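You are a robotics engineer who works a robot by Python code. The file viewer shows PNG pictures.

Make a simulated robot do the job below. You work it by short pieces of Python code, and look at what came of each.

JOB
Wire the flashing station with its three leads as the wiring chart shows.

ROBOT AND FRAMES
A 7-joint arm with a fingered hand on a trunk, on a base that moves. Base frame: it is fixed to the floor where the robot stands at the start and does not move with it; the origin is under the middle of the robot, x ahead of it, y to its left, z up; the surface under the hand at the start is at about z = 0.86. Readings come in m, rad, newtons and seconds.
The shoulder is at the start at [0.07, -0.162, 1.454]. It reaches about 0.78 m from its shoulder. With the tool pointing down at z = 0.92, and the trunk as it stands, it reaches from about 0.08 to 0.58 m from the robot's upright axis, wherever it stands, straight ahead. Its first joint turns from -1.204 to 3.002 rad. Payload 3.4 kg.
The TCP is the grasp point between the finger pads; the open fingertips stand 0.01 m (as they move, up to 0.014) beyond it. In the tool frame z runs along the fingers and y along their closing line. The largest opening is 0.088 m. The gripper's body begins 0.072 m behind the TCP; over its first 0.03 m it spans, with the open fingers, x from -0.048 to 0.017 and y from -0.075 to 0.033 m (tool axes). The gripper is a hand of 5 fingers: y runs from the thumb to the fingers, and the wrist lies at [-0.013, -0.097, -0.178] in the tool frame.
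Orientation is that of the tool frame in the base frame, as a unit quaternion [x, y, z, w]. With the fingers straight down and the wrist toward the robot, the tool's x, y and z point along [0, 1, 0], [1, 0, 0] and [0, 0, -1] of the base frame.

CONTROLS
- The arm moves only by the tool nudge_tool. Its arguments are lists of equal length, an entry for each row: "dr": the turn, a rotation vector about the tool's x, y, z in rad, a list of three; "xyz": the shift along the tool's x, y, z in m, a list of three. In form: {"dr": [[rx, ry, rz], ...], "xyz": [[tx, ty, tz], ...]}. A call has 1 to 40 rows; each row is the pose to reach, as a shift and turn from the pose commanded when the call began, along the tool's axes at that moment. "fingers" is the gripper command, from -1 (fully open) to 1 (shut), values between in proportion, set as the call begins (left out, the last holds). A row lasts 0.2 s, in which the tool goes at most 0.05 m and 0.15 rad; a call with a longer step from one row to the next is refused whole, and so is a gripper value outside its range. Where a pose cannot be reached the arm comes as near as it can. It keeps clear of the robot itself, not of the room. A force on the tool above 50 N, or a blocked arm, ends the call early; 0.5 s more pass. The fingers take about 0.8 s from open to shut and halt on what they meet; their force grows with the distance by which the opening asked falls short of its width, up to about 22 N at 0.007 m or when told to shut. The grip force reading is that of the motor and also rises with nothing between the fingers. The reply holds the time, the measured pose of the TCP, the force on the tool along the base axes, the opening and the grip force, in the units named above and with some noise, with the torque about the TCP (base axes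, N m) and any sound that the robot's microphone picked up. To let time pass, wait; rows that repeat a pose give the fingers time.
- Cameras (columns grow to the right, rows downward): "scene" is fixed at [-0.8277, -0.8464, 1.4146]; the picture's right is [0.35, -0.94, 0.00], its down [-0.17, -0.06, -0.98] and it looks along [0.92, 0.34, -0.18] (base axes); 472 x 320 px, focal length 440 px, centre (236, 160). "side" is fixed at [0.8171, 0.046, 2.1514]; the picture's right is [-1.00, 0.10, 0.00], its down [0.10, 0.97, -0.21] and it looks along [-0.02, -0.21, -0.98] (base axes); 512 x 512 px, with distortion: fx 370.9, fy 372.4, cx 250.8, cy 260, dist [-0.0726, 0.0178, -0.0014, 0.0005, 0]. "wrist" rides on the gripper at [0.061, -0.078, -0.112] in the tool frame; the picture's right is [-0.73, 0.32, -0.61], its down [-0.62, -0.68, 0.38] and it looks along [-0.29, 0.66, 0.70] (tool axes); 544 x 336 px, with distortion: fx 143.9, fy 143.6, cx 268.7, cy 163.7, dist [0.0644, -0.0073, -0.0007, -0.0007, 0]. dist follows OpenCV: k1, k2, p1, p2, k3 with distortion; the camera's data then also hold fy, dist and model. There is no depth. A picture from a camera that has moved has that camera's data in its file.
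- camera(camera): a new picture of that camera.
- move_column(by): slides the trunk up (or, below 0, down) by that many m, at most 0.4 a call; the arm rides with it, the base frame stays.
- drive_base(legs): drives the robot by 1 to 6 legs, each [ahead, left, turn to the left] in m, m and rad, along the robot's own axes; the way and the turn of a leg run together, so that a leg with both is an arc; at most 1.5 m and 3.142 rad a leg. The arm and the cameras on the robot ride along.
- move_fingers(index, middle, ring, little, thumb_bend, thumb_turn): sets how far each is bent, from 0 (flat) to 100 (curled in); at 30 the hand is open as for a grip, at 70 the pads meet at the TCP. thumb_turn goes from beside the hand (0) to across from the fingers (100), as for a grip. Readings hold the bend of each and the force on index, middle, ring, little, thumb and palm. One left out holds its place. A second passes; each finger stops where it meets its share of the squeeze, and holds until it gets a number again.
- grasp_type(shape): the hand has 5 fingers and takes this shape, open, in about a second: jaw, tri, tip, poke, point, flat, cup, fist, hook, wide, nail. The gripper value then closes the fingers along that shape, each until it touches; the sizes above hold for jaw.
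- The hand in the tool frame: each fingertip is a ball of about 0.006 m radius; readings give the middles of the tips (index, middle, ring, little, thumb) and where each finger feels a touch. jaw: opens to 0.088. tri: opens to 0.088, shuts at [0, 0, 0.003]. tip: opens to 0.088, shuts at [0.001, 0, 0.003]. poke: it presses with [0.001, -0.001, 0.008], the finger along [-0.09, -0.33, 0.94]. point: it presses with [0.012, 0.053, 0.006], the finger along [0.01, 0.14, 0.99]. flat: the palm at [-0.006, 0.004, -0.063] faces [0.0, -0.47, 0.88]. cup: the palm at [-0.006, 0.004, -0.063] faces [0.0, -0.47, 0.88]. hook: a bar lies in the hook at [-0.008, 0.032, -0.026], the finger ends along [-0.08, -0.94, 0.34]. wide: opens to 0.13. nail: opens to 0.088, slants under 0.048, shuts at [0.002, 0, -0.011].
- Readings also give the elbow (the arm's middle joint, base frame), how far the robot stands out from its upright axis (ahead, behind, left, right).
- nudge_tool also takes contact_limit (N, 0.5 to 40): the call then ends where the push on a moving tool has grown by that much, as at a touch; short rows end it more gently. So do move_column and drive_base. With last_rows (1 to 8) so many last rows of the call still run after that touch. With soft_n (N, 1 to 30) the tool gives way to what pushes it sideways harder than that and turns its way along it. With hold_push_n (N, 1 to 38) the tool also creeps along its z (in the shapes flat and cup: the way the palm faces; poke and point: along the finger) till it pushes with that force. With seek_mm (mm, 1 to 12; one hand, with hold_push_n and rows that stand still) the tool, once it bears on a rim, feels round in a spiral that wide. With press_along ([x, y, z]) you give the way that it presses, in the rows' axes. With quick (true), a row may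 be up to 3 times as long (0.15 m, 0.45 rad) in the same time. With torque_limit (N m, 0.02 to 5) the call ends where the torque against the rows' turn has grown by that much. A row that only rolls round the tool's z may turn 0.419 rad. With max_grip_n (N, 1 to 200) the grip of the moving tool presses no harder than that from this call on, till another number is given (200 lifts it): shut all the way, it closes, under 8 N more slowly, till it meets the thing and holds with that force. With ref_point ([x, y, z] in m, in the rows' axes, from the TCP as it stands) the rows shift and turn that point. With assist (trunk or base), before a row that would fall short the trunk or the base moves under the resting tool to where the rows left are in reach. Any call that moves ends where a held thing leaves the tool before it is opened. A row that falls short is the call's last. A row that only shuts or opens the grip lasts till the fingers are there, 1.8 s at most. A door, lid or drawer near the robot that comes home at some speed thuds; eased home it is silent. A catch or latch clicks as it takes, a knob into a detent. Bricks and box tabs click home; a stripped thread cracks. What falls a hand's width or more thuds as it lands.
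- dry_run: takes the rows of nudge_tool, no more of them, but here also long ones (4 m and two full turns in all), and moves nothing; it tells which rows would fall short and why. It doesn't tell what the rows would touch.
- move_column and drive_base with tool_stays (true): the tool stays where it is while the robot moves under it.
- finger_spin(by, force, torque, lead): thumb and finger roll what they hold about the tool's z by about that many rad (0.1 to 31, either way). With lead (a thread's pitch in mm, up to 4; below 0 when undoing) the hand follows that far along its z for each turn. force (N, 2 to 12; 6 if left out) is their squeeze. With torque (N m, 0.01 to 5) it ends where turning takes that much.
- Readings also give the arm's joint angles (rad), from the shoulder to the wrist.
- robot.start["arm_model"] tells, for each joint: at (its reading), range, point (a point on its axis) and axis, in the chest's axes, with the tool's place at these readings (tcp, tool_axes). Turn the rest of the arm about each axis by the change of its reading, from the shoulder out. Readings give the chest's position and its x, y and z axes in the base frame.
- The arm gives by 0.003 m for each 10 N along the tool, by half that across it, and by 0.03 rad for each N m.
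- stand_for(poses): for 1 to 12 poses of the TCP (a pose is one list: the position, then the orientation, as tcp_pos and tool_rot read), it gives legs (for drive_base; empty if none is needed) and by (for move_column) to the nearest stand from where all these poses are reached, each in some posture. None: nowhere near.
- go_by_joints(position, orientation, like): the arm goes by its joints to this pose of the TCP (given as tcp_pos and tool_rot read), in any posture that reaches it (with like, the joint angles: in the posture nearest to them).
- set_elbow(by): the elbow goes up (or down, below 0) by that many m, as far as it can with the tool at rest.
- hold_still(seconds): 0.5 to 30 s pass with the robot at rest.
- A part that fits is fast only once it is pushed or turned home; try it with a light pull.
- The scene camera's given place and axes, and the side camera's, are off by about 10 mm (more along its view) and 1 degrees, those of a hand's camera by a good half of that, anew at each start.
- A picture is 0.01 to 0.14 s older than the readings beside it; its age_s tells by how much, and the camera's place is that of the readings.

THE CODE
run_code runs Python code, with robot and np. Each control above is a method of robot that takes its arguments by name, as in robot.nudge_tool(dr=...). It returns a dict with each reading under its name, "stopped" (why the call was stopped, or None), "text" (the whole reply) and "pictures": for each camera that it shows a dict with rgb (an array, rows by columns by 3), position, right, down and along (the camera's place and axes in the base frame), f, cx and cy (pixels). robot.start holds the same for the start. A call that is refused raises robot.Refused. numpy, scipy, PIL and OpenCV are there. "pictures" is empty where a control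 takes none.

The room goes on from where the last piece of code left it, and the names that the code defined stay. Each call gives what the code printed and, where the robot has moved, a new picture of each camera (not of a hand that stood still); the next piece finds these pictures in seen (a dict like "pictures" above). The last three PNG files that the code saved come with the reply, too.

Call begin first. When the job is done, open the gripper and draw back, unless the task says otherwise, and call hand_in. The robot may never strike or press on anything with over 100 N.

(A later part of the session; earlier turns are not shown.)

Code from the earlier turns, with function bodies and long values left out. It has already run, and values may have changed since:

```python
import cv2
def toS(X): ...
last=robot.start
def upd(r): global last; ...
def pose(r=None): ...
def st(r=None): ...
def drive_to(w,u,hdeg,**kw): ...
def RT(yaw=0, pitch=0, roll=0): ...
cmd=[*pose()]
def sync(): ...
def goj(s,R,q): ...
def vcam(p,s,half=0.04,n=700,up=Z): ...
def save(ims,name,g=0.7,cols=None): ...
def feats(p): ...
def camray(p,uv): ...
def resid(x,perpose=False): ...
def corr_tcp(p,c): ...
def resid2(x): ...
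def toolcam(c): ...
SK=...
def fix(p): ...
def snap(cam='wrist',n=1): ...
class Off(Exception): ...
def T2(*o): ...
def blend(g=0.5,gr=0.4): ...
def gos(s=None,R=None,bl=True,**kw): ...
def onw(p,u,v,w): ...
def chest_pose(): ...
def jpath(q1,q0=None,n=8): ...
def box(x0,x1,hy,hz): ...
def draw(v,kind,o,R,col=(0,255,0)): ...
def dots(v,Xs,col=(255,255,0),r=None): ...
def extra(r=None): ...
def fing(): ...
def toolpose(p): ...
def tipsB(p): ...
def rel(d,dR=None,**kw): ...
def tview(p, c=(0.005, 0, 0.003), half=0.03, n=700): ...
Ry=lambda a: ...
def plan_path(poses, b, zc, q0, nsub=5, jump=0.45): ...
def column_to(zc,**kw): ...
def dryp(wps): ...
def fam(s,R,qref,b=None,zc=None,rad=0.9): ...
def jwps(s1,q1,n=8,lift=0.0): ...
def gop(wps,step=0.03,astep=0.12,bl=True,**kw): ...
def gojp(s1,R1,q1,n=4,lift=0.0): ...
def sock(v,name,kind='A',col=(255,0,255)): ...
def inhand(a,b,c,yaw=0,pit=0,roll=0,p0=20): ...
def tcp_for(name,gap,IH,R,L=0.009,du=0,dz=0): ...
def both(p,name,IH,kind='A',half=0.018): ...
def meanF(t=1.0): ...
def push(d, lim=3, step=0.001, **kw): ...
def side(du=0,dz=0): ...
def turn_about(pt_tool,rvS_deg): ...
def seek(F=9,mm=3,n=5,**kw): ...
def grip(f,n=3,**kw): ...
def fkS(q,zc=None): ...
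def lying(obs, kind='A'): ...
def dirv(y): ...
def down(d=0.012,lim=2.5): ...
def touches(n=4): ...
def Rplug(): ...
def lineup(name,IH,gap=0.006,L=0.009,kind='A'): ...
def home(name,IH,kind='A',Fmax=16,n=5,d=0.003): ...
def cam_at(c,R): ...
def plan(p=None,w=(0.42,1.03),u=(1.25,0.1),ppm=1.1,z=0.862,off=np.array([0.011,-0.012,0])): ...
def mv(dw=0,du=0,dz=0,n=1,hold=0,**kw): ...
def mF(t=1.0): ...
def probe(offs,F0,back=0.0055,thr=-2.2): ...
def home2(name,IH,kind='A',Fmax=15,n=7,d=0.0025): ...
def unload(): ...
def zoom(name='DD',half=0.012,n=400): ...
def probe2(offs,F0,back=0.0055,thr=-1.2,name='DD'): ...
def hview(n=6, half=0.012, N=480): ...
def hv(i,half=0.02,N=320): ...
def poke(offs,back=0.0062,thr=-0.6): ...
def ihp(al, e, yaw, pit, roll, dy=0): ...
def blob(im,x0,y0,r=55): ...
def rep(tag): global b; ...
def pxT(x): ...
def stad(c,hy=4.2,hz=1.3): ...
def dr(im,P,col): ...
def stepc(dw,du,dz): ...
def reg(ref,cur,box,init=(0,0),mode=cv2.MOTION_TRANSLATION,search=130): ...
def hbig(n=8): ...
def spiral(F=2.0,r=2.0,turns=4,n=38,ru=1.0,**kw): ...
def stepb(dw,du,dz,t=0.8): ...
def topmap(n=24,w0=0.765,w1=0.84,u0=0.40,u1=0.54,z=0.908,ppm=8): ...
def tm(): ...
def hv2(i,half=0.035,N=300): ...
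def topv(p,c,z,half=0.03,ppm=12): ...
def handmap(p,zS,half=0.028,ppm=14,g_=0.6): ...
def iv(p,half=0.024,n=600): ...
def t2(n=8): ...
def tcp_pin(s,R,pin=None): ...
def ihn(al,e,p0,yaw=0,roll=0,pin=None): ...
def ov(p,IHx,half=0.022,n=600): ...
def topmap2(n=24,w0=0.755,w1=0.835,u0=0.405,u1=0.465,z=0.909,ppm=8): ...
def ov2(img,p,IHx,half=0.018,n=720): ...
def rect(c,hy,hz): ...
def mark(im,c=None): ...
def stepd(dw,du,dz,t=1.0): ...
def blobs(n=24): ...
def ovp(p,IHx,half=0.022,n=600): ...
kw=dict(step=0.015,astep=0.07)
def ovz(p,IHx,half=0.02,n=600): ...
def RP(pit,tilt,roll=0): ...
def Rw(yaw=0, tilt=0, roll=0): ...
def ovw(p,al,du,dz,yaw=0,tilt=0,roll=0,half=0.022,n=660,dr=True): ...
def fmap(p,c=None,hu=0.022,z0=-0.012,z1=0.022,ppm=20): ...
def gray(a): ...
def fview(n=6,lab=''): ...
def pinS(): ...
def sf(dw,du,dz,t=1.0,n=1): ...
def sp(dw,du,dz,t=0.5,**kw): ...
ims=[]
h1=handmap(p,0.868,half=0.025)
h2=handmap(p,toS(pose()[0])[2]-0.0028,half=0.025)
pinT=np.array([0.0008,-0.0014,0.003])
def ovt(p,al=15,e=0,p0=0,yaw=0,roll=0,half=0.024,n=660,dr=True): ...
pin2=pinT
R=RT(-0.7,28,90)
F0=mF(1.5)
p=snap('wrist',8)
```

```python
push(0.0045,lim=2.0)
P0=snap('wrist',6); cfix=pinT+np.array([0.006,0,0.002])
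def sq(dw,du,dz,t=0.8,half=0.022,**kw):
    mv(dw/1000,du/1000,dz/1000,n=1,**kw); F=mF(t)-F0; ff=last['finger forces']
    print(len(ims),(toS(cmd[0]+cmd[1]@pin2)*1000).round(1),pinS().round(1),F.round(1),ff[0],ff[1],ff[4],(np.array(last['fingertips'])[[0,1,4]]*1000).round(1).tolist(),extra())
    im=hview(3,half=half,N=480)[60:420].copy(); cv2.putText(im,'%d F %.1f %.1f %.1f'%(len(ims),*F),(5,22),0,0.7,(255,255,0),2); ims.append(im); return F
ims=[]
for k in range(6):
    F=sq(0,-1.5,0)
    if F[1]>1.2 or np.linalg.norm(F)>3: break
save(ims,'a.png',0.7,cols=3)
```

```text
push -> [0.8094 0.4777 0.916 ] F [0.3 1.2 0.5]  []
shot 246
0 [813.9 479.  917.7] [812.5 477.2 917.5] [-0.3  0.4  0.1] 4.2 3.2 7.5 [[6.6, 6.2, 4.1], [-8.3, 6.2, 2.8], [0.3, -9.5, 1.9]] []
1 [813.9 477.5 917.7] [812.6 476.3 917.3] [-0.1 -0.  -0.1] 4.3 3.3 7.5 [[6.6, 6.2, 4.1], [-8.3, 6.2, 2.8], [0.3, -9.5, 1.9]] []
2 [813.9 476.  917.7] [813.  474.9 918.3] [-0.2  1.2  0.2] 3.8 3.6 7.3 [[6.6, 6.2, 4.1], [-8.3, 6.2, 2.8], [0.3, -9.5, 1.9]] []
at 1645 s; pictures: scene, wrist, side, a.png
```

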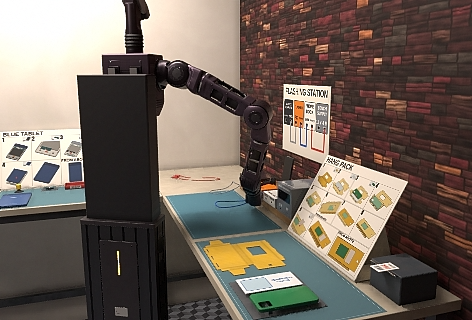

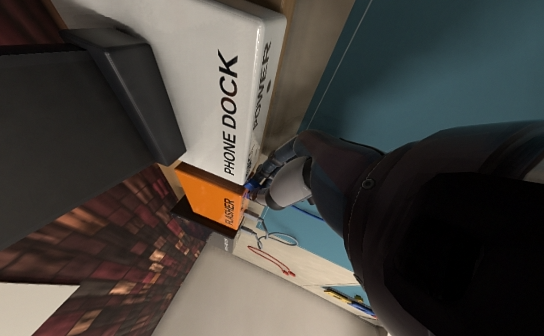

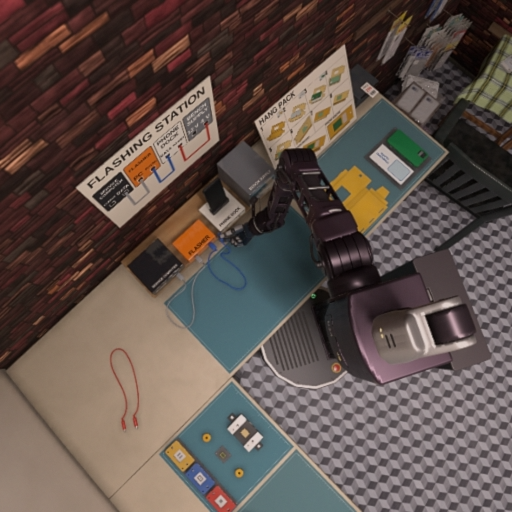

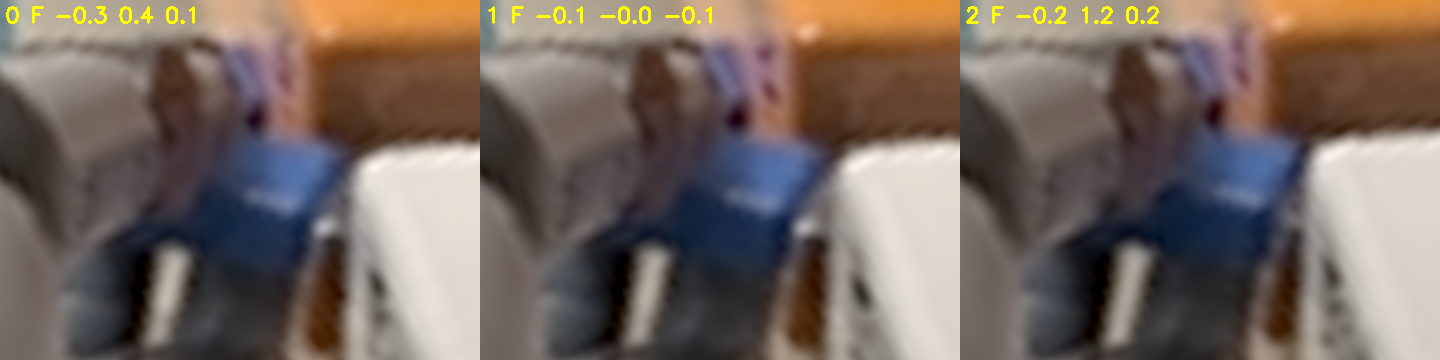

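```python
ims=[]
for dw in (-0.7,-0.6,-0.5,-0.4,-0.3,-0.3):
    F=sq(dw,-1.5,0)
    if np.linalg.norm(F)>4.5 or min(last['finger forces'][0],last['finger forces'][1])<1: break
save(ims,'a.png',0.7,cols=3)
save([topmap2(12,0.77,0.85,0.44,0.50,0.92,8)],'b.png',1.0)
```

```text
0 [813.2 474.5 917.7] [811.3 474.4 917.3] [0.3 1.6 0.1] 3.2 3.7 6.8 [[8.0, 5.0, 3.1], [-6.8, 5.4, 2.6], [0.3, -9.5, 1.9]] []
1 [812.6 473.  917.7] [810.3 473.3 917.2] [-0.1  1.7  0.4] 3.0 3.9 6.9 [[8.0, 5.0, 3.1], [-6.8, 5.4, 2.6], [0.3, -9.5, 1.9]] []
2 [812.1 471.6 917.7] [811.  471.8 916.2] [0.  2.2 0.5] 3.0 3.8 7.2 [[8.0, 5.0, 3.1], [-6.8, 5.4, 2.6], [0.3, -9.5, 1.9]] []
3 [811.7 470.1 917.7] [810.4 470.5 918.3] [-0.2  2.4  0.4] 3.2 3.6 6.9 [[8.0, 5.0, 3.1], [-6.8, 5.4, 2.6], [0.9, -9.8, 1.3]] []
4 [811.4 468.6 917.7] [809.6 469.4 917.2] [-0.3  1.7  0. ] 3.5 3.5 6.7 [[8.0, 5.0, 3.1], [-6.8, 5.4, 2.6], [0.9, -9.8, 1.3]] []
5 [811.1 467.1 917.7] [809.  466.7 918.1] [0.4 1.2 0.4] 2.9 3.9 7.1 [[8.0, 5.0, 3.1], [-6.8, 5.4, 2.6], [0.6, -8.6, 1.6]] []
at 1653 s; pictures: scene, wrist, side, a.png, b.png
```

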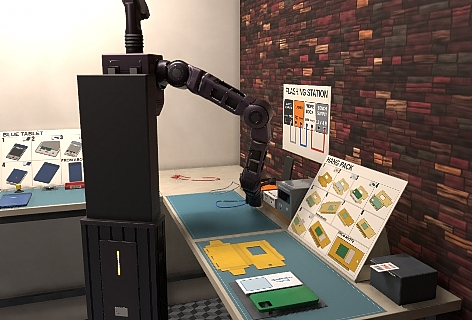

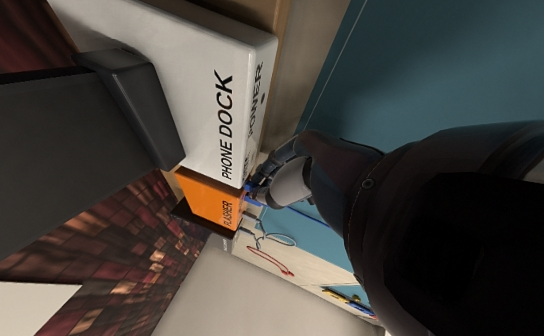

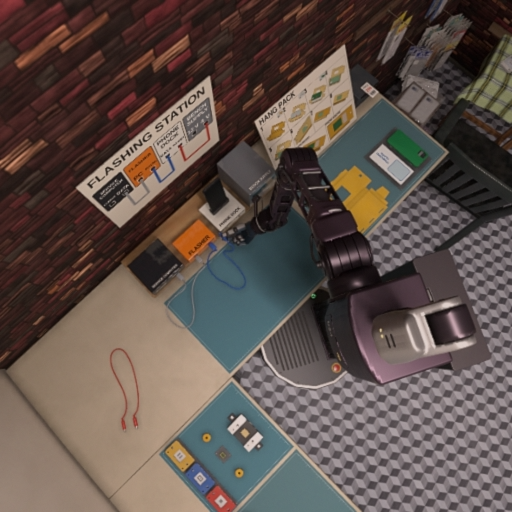

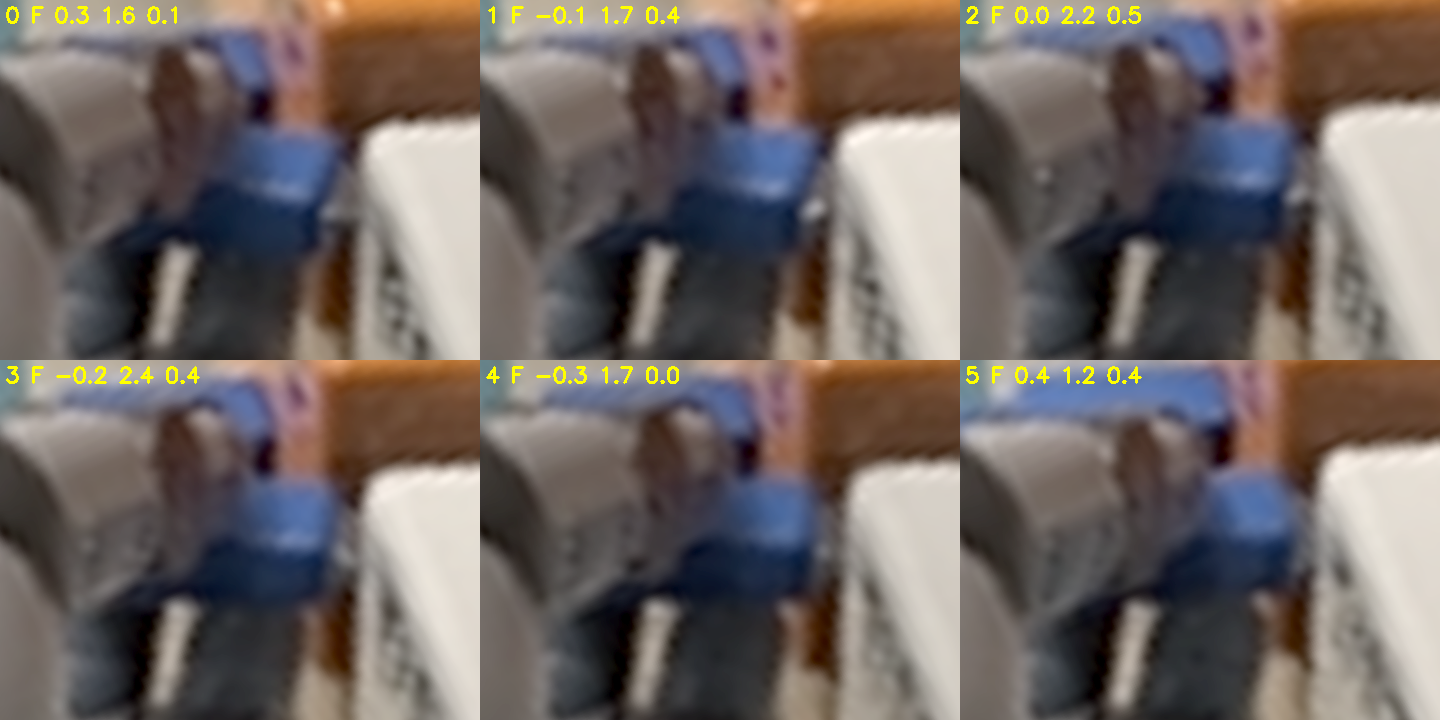

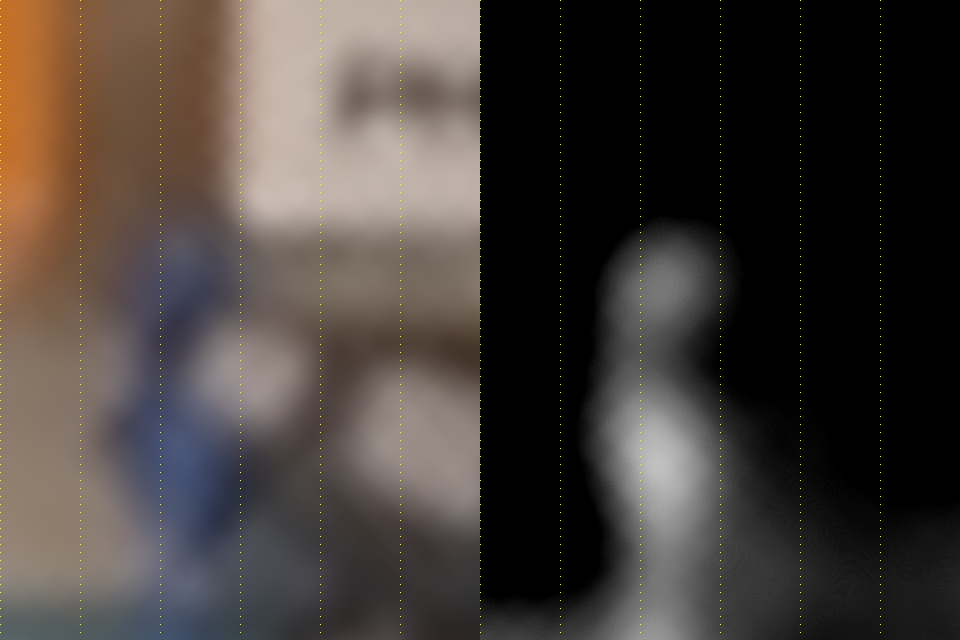

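```python
mv(0,0.003,0,n=2); mv(-0.016,0,0,n=3)
R=RT(-0.7,26,90)
gos(tcp_pin([0.794,0.432,0.908],R,pinT),R,step=0.008)
touches(6)
p=snap('wrist',12); print(toS(p['position']))
save([ovt(p,dr=False),ovt(p,15,0,26),ovt(p,15,0,22)],'a.png',0.7)
save([topmap2(24,0.755,0.835,0.41,0.47,0.909,8)],'b.png',1.0)
```

```text
t 1656.0 stop None S [0.792  0.4272 0.9065] F [-0.  -0.4 -0.6] open 0.0028 grip 7.3 q [-0.2   1.19 -1.28  1.39 -1.56 -0.84 -0.25]
touch [[8.0, 3.4, 2.9], [-6.9, 3.1, 2.9], [1.2, -5.0, 3.2]] centres [[8.1, 5.6, 3.4], [-6.6, 6.9, 3.5], [0.9, -8.5, 1.6]] y0 -0.9 slope 1.5 [3.1, 3.7, 0.0, 0.0, 6.7, 0.0]
shot 247
[0.785  0.29   0.9892]
at 1659 s; pictures: scene, wrist, side, a.png, b.png
```

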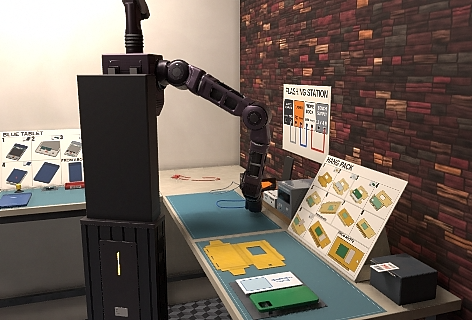

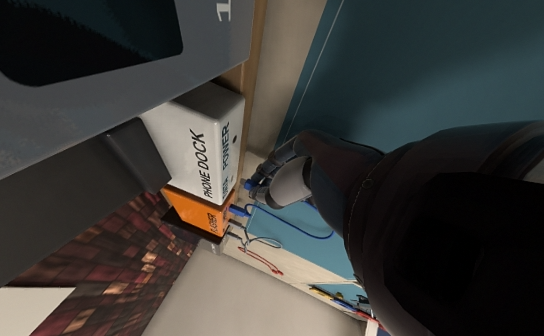

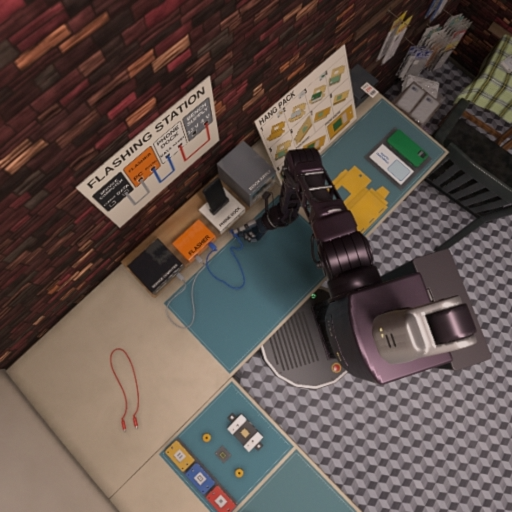

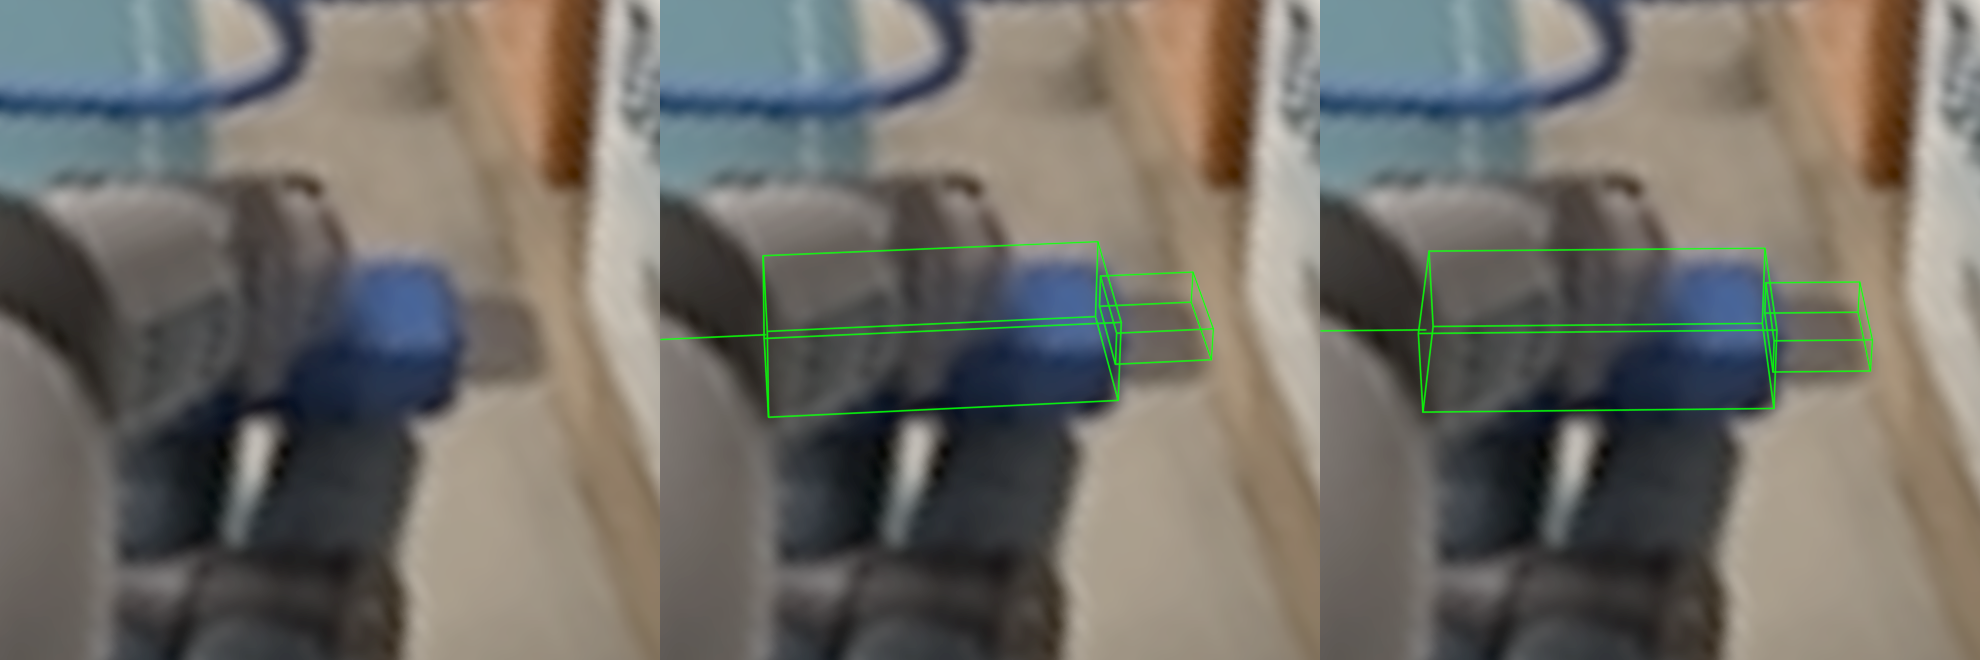

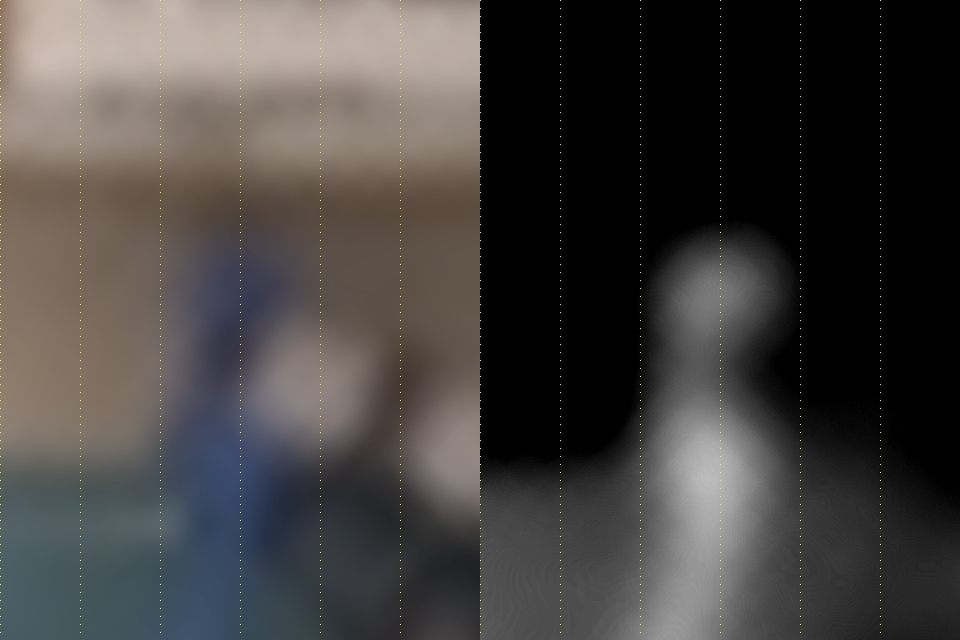

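```python
grip(1.0,n=4,max_grip_n=14)
R=RT(-0.7,24.5,90)
gos(tcp_pin([0.8005,0.4325,0.9063],R,pinT),R,step=0.004)
touches(6); print(pinS())
p=snap('wrist',12); P0=p; cfix=pinT+np.array([0.016,0,0.007]); print(toS(p['position']))
save([ovt(p,dr=False),ovt(p,15,0,24.5),vcam(p,SK['DD'],0.024,660)['rgb']],'a.png',0.7)
save([topmap2(24,0.755,0.835,0.41,0.47,0.909,8)],'b.png',1.0)
save([fmap(p,hu=0.03,z0=-0.02)],'c.png',0.9)
```

```text
t 1659.9 stop None S [0.7922 0.4273 0.9065] F [-0.1 -0.6 -0.6] open 0.0023 grip 13.7 q [-0.2   1.19 -1.28  1.39 -1.56 -0.84 -0.25]
tips [[0.007, 0.0061, 0.0041], [-0.0078, 0.006, 0.0036], [0.0006, -0.008, 0.002]] ff [7.5, 6.1, 0.1, 0.0, 13.7, 0.1] bend [69.0, 70.0, 100.0, 100.0, 68.0, 100.0] {'touch': [[0.0075, 0.0044, 0.0028], [-0.0086, 0.0024, 0.0026], None, None, [0.0004, -0.0046, 0.0024]]} []
t 1661.0 stop None S [0.7969 0.4296 0.9043] F [-0.2  0.1 -0.7] open 0.0023 grip 13.9 q [-0.18  1.19 -1.29  1.36 -1.61 -0.83 -0.21]
touch [[7.2, 3.1, 3.1], [-8.0, 2.9, 3.1], [0.2, -4.9, 2.7]] centres [[7.4, 6.1, 2.4], [-7.8, 6.0, 3.6], [0.2, -7.8, 1.9]] y0 -0.9 slope 0.9 [6.7, 6.8, 0.1, 0.0, 13.3, 0.0]
[798.9771 431.9519 905.7008]
shot 248
[0.7938 0.2927 0.988 ]
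at 1664 s; pictures: scene, wrist, side, a.png, b.png, c.png
```

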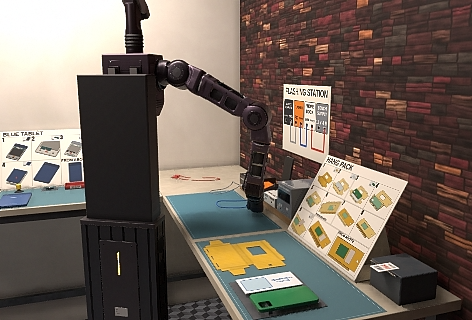

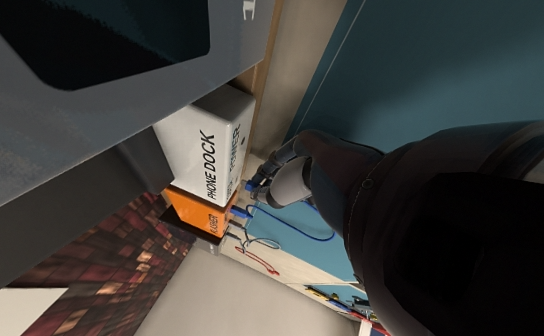

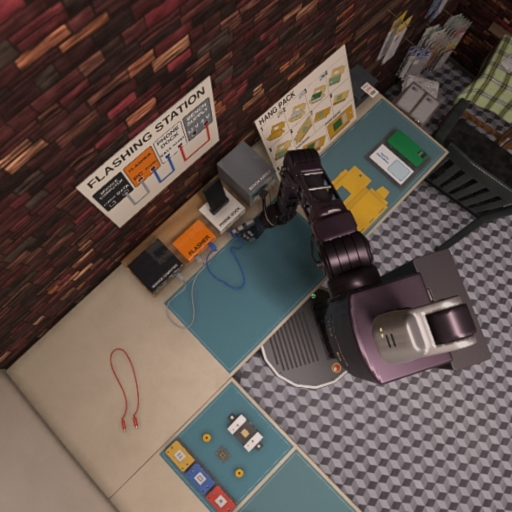

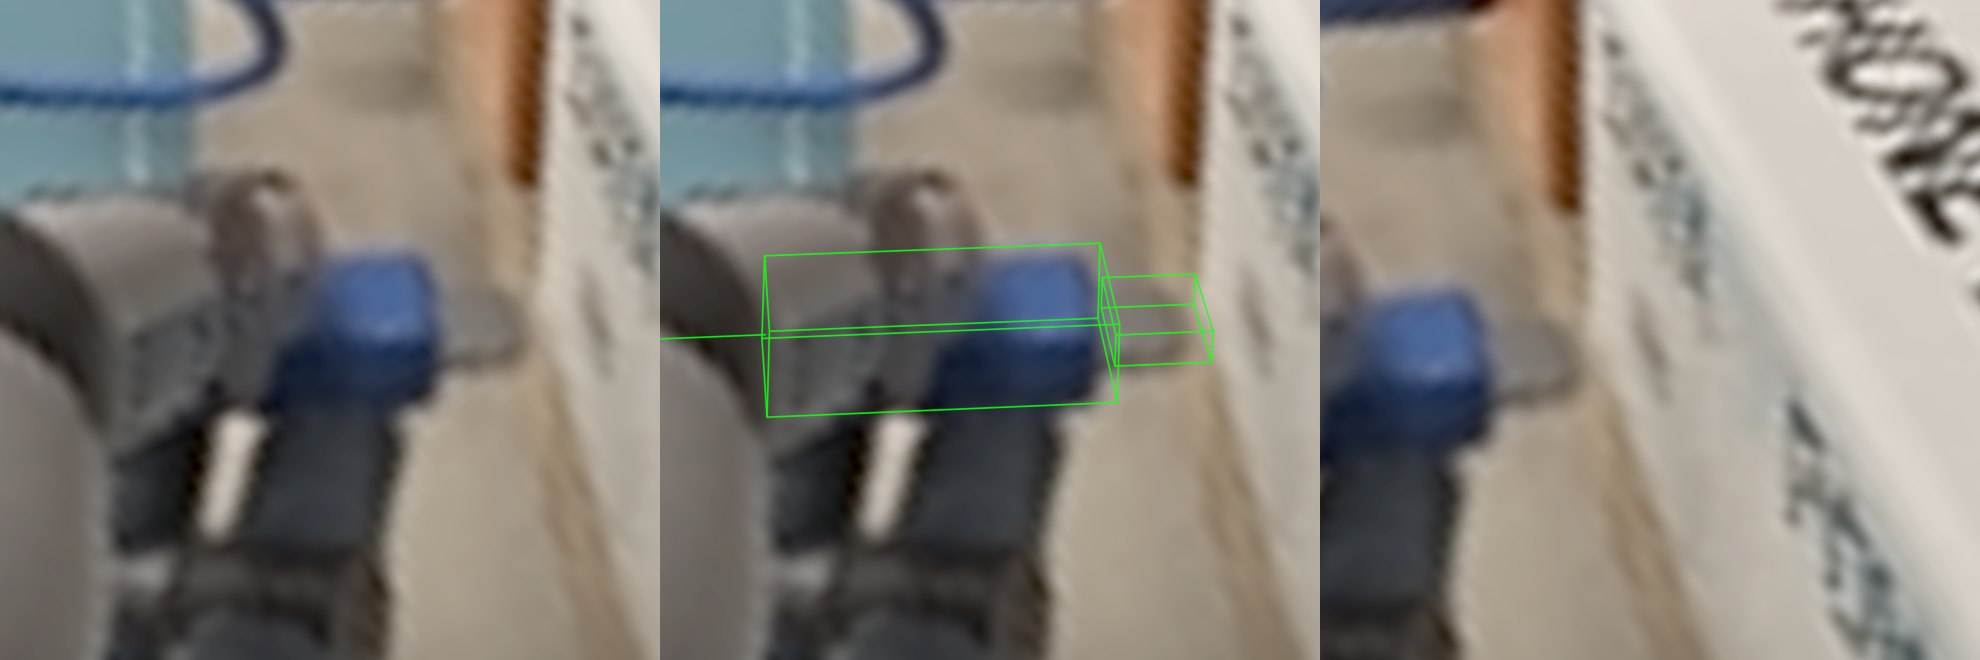

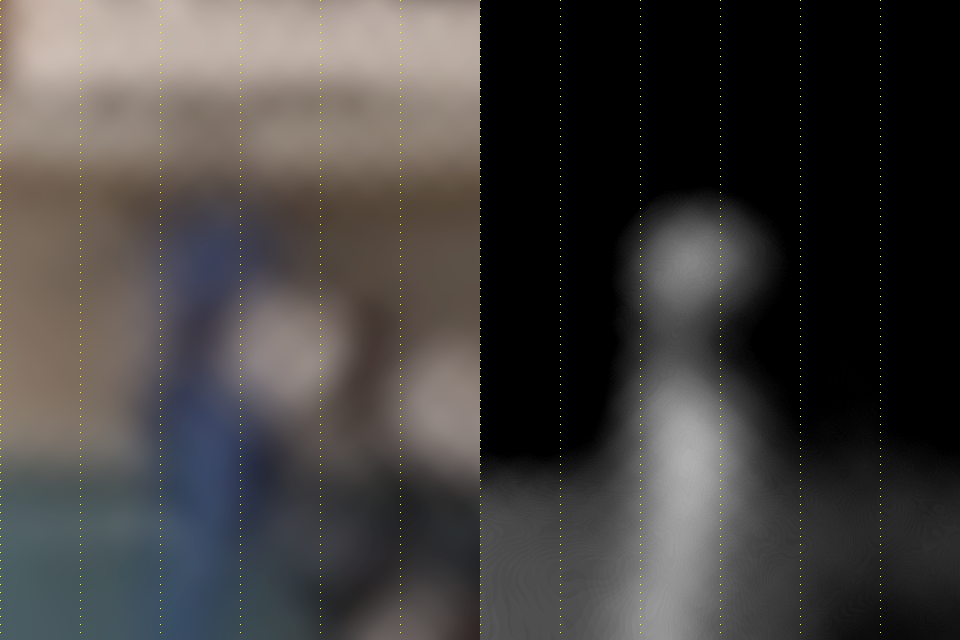

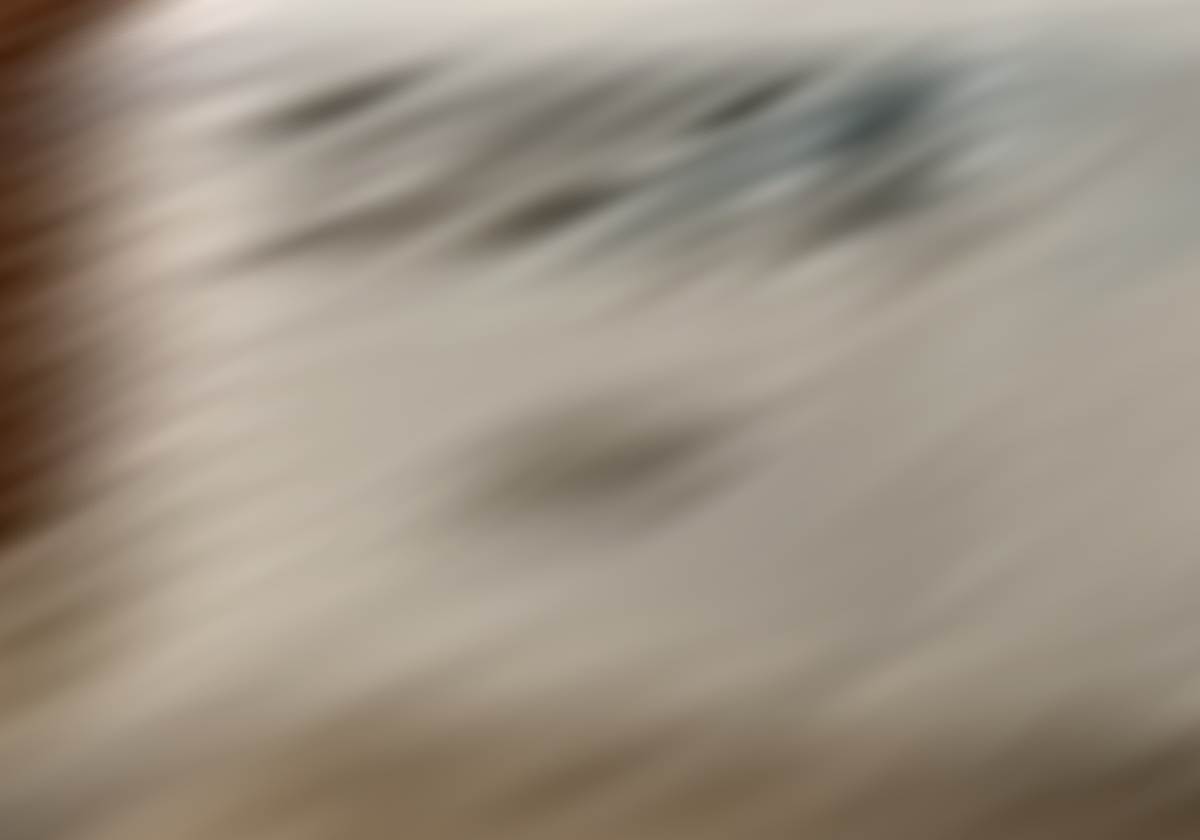

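```python
F0=mF(2.0); ims=[]
F=sq(3.0,0,0.9,half=0.016)
for k in range(5):
    F=sq(1.0,0,0,half=0.016)
    if F[0]<-1.0: break
save(ims,'a.png',0.7,cols=3)
```

```text
0 [802.7 432.2 906.9] [801.2 431.2 906.1] [-0.3  0.5 -0. ] 6.7 6.8 13.4 [[7.6, 5.8, 2.1], [-7.8, 6.0, 3.6], [0.1, -7.8, 1.9]] []
1 [803.7 432.2 906.9] [803.1 433.8 906.9] [-0.4  0.1 -0.1] 6.7 6.9 13.5 [[7.6, 5.8, 2.1], [-7.8, 6.0, 3.6], [0.1, -7.8, 1.9]] []
2 [804.7 432.2 906.9] [804.  433.3 906.6] [-0.6  0.1 -0.4] 7.1 7.1 13.6 [[7.6, 5.8, 2.1], [-7.8, 6.0, 3.6], [-0.5, -8.2, 2.1]] []
3 [805.7 432.2 906.9] [804.2 431.9 906.6] [-1.4  0.2 -0.2] 6.7 7.6 14.0 [[7.6, 5.8, 2.1], [-7.8, 6.0, 3.6], [-0.5, -8.2, 2.1]] []
at 1672 s; pictures: scene, wrist, side, a.png
```

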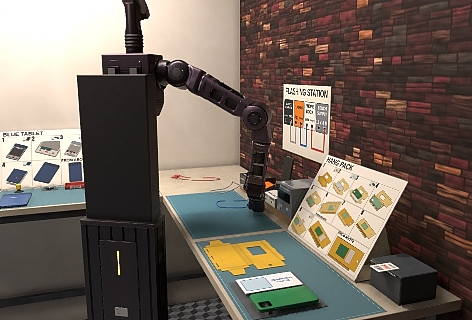

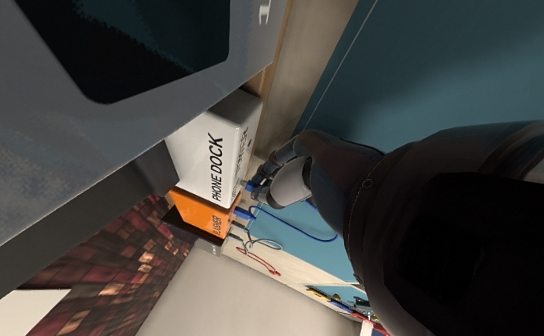

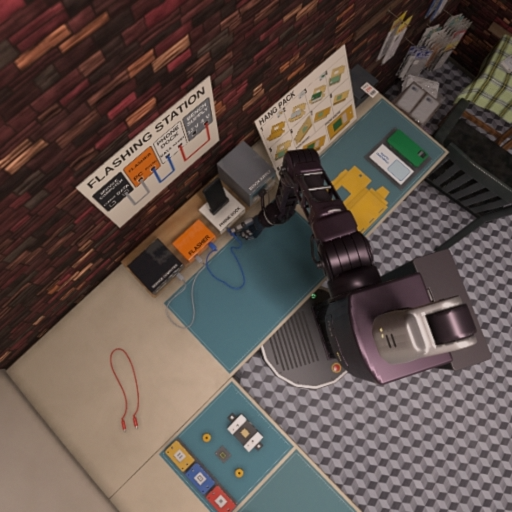

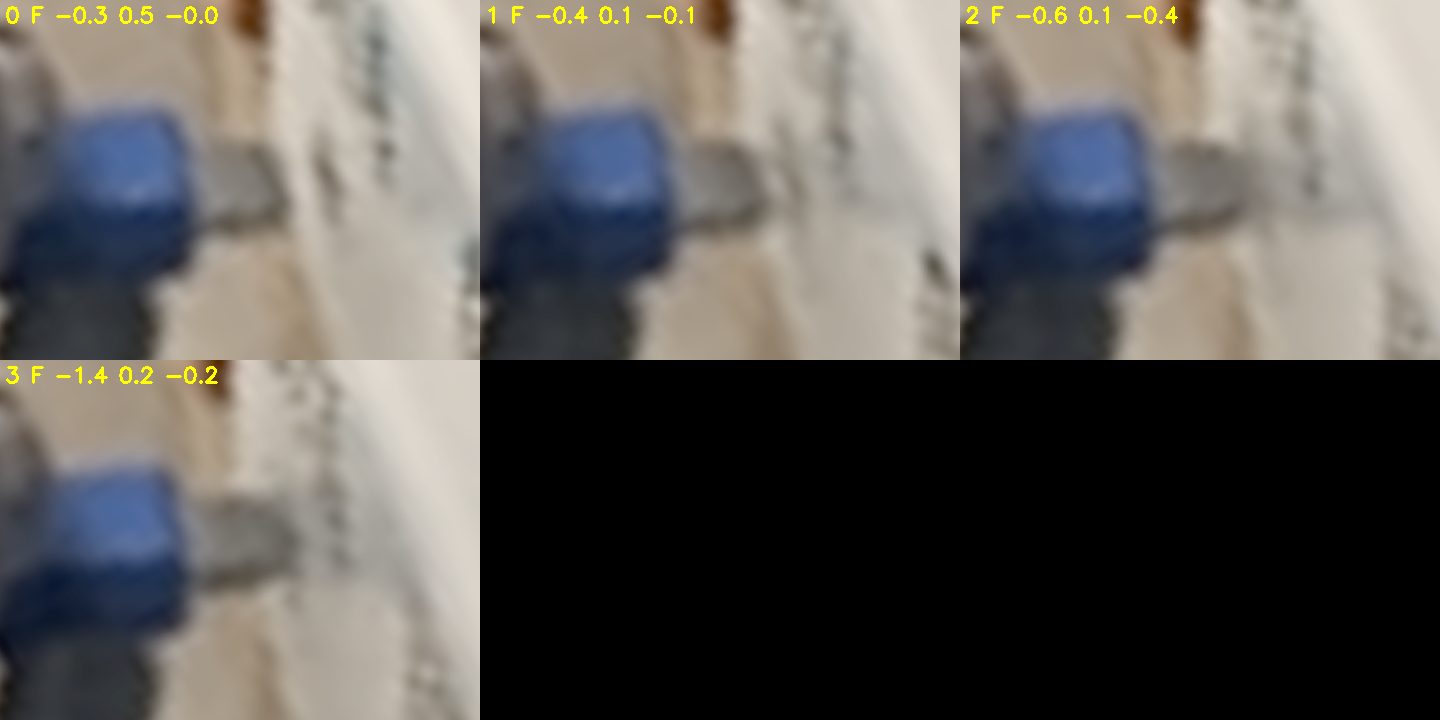

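```python
ims=[]
for d in ((0.3,0,1.2),(0,0,-1.2),(0,0,-1.2),(0,0,1.2),(0,1.3,0),(0,-1.3,0),(0,-1.3,0),(0,1.3,0)):
    F=sq(*d,half=0.016,t=1.0)
save(ims,'a.png',0.7,cols=4)
```

```text
0 [806.  432.2 908.1] [806.3 432.1 907.2] [-2.6  0.5 -1.4] 8.0 7.5 14.1 [[7.6, 5.8, 2.1], [-7.8, 6.0, 3.6], [-0.5, -8.2, 2.1]] []
1 [806.  432.2 906.9] [804.5 434.2 907.4] [-2.3 -0.4 -0.4] 7.2 7.3 14.1 [[7.6, 5.8, 2.1], [-7.9, 6.2, 4.2], [-0.5, -8.2, 2.1]] []
2 [806.  432.2 905.7] [804.2 434.4 907. ] [-0.9 -0.1  0.2] 6.5 6.5 13.4 [[7.6, 5.8, 2.1], [-7.9, 6.2, 4.2], [0.6, -7.8, 2.0]] []
3 [806.  432.2 906.9] [804.5 434.  907.5] [-2.4 -0.3 -0.5] 7.2 6.6 13.1 [[7.6, 5.8, 2.1], [-7.9, 6.2, 4.2], [0.6, -7.8, 2.0]] []
4 [806.  433.5 906.9] [804.5 434.  907.5] [-3.  -0.1 -0.6] 7.3 6.6 13.2 [[7.6, 5.8, 2.1], [-7.9, 6.2, 4.2], [0.6, -7.8, 2.0]] []
5 [806.  432.2 906.9] [804.5 434.  907.5] [-3.1  0.2 -0.4] 7.3 6.5 13.2 [[7.6, 5.8, 2.1], [-7.9, 6.2, 4.2], [0.6, -7.8, 2.0]] []
6 [806.  430.9 906.9] [805.2 432.9 906.9] [-2.5  0.7 -0. ] 6.3 7.5 13.7 [[7.6, 5.8, 2.1], [-8.1, 5.4, 3.0], [0.6, -7.8, 2.0]] []
7 [806.  432.2 906.9] [804.5 433.4 906.8] [-2.7 -0.1 -0.7] 7.1 7.2 13.4 [[7.6, 5.8, 2.1], [-8.1, 5.4, 3.0], [0.6, -7.8, 2.0]] []
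at 1683 s; pictures: scene, wrist, side, a.png
```

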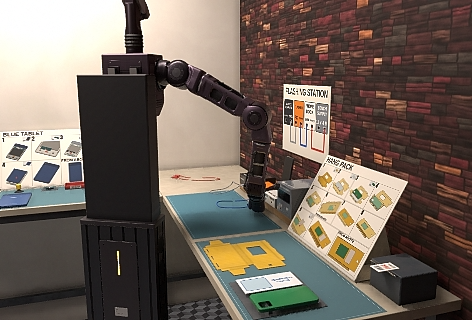

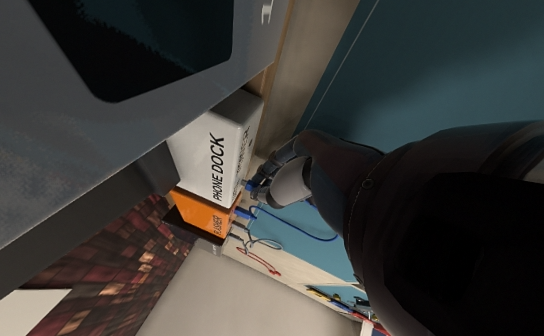

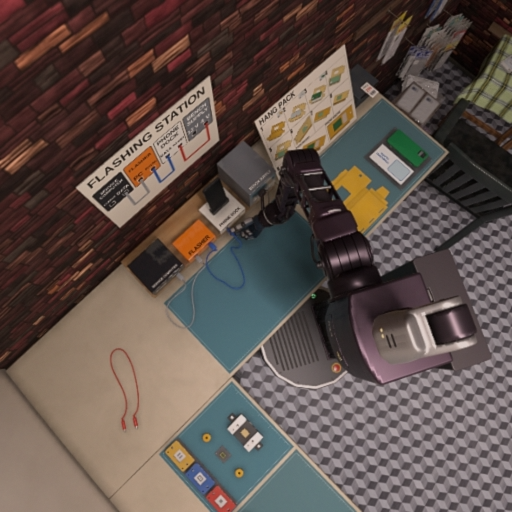

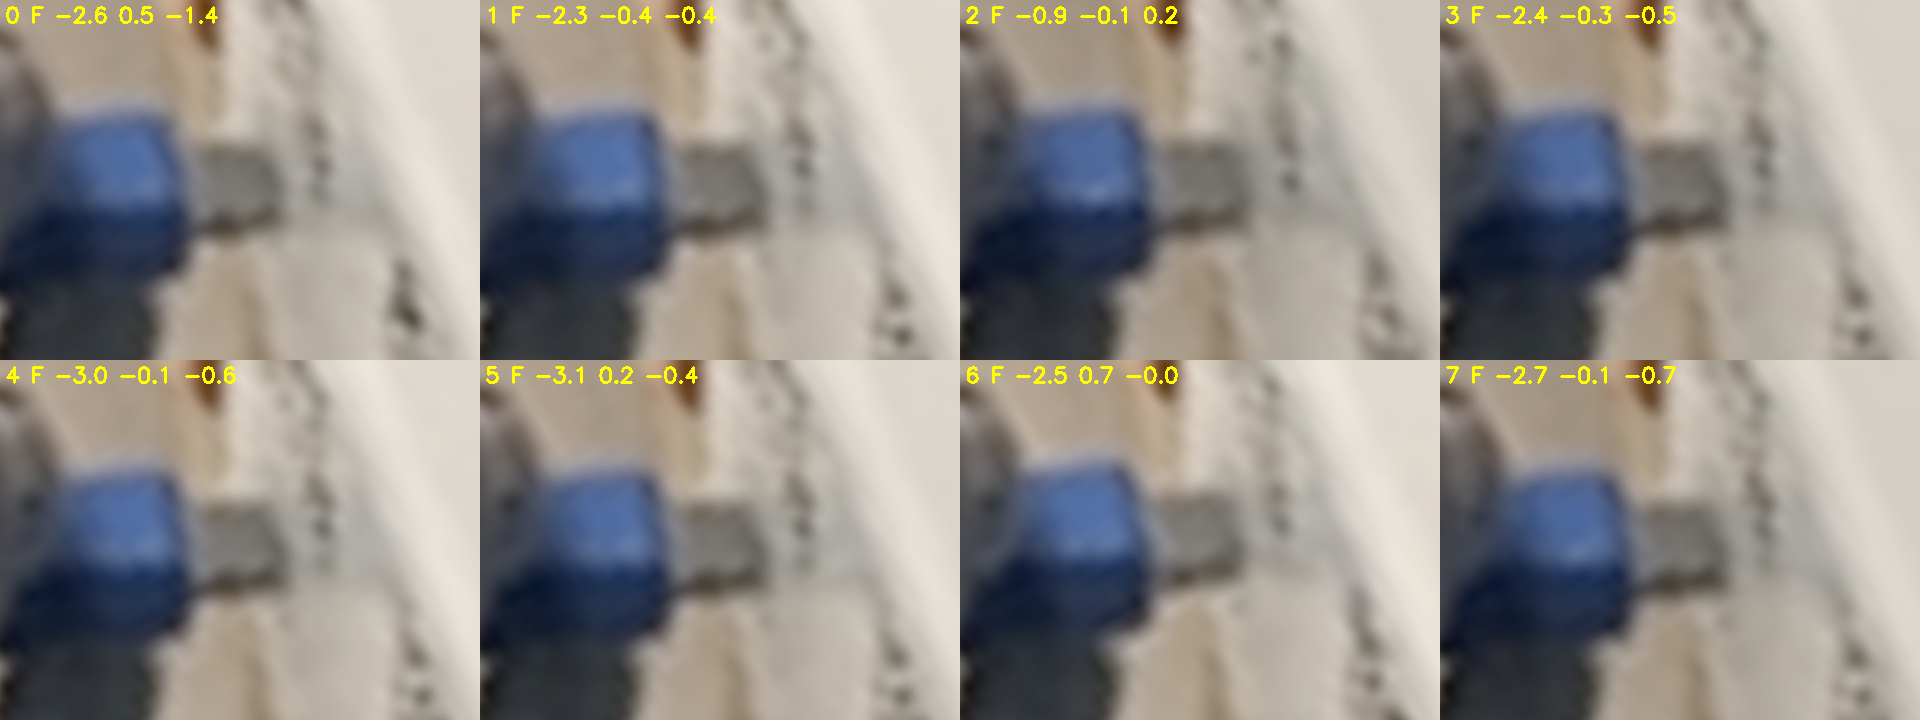

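```python
ims=[]
F=sq(0,0,-0.6,half=0.016,t=0.5,max_grip_n=19)
for k in range(7):
    F=sq(1.3,float(np.clip(F[1]*0.35,-0.6,0.6)),float(np.clip(F[2]*0.35,-0.6,0.6)),half=0.016,t=0.5)
    if F[0]<-12.5 or abs(F[1])>3.5 or abs(F[2])>3.5: break
save(ims,'a.png',0.7,cols=4)
```

```text
0 [806.  432.2 906.3] [804.9 433.1 904.9] [-3.6  0.6 -1. ] 8.9 10.6 18.9 [[8.1, 5.1, 2.8], [-6.2, 5.8, 2.2], [0.6, -7.8, 2.0]] []
1 [807.3 432.4 905.9] [805.1 432.7 905.1] [-4.8  0.6 -0.7] 9.3 10.2 18.7 [[8.1, 5.1, 2.8], [-6.2, 5.8, 2.2], [0.6, -7.8, 2.0]] []
2 [808.6 432.6 905.7] [806.3 431.9 905. ] [-7.1  0.3 -1.3] 10.0 10.5 19.7 [[8.1, 5.1, 2.8], [-6.2, 5.8, 2.2], [0.6, -8.0, 2.3]] []
3 [809.9 432.6 905.3] [806.  432.  905.8] [-8.5  1.  -1.5] 10.1 10.5 19.8 [[8.1, 5.1, 2.8], [-6.2, 5.8, 2.2], [0.6, -8.0, 2.3]] []
4 [811.2 433.  904.7] [806.2 432.4 905.8] [-9.5  0.8 -0.9] 10.1 10.3 20.0 [[8.1, 5.1, 2.8], [-6.2, 5.8, 2.2], [0.6, -8.0, 2.3]] []
5 [812.5 433.2 904.4] [807.3 433.8 905.2] [-10.8  -0.8   0.2] 9.0 10.4 20.6 [[8.1, 5.1, 2.8], [-6.2, 5.8, 2.2], [0.6, -8.0, 2.3]] []
6 [813.8 432.9 904.5] [810.7 432.3 904.7] [-9.   0.2  0.4] 8.1 9.4 20.5 [[6.3, 5.3, 2.2], [-6.2, 5.8, 2.2], [0.8, -9.2, 1.9]] []
7 [815.1 433.  904.6] [810.9 432.4 904.9] [-10.   -1.1   3.2] 9.0 10.4 22.0 [[5.5, 4.8, 3.7], [-6.5, 4.7, 2.2], [2.1, -9.0, 1.7]] []
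at 1692 s; pictures: scene, wrist, side, a.png
```

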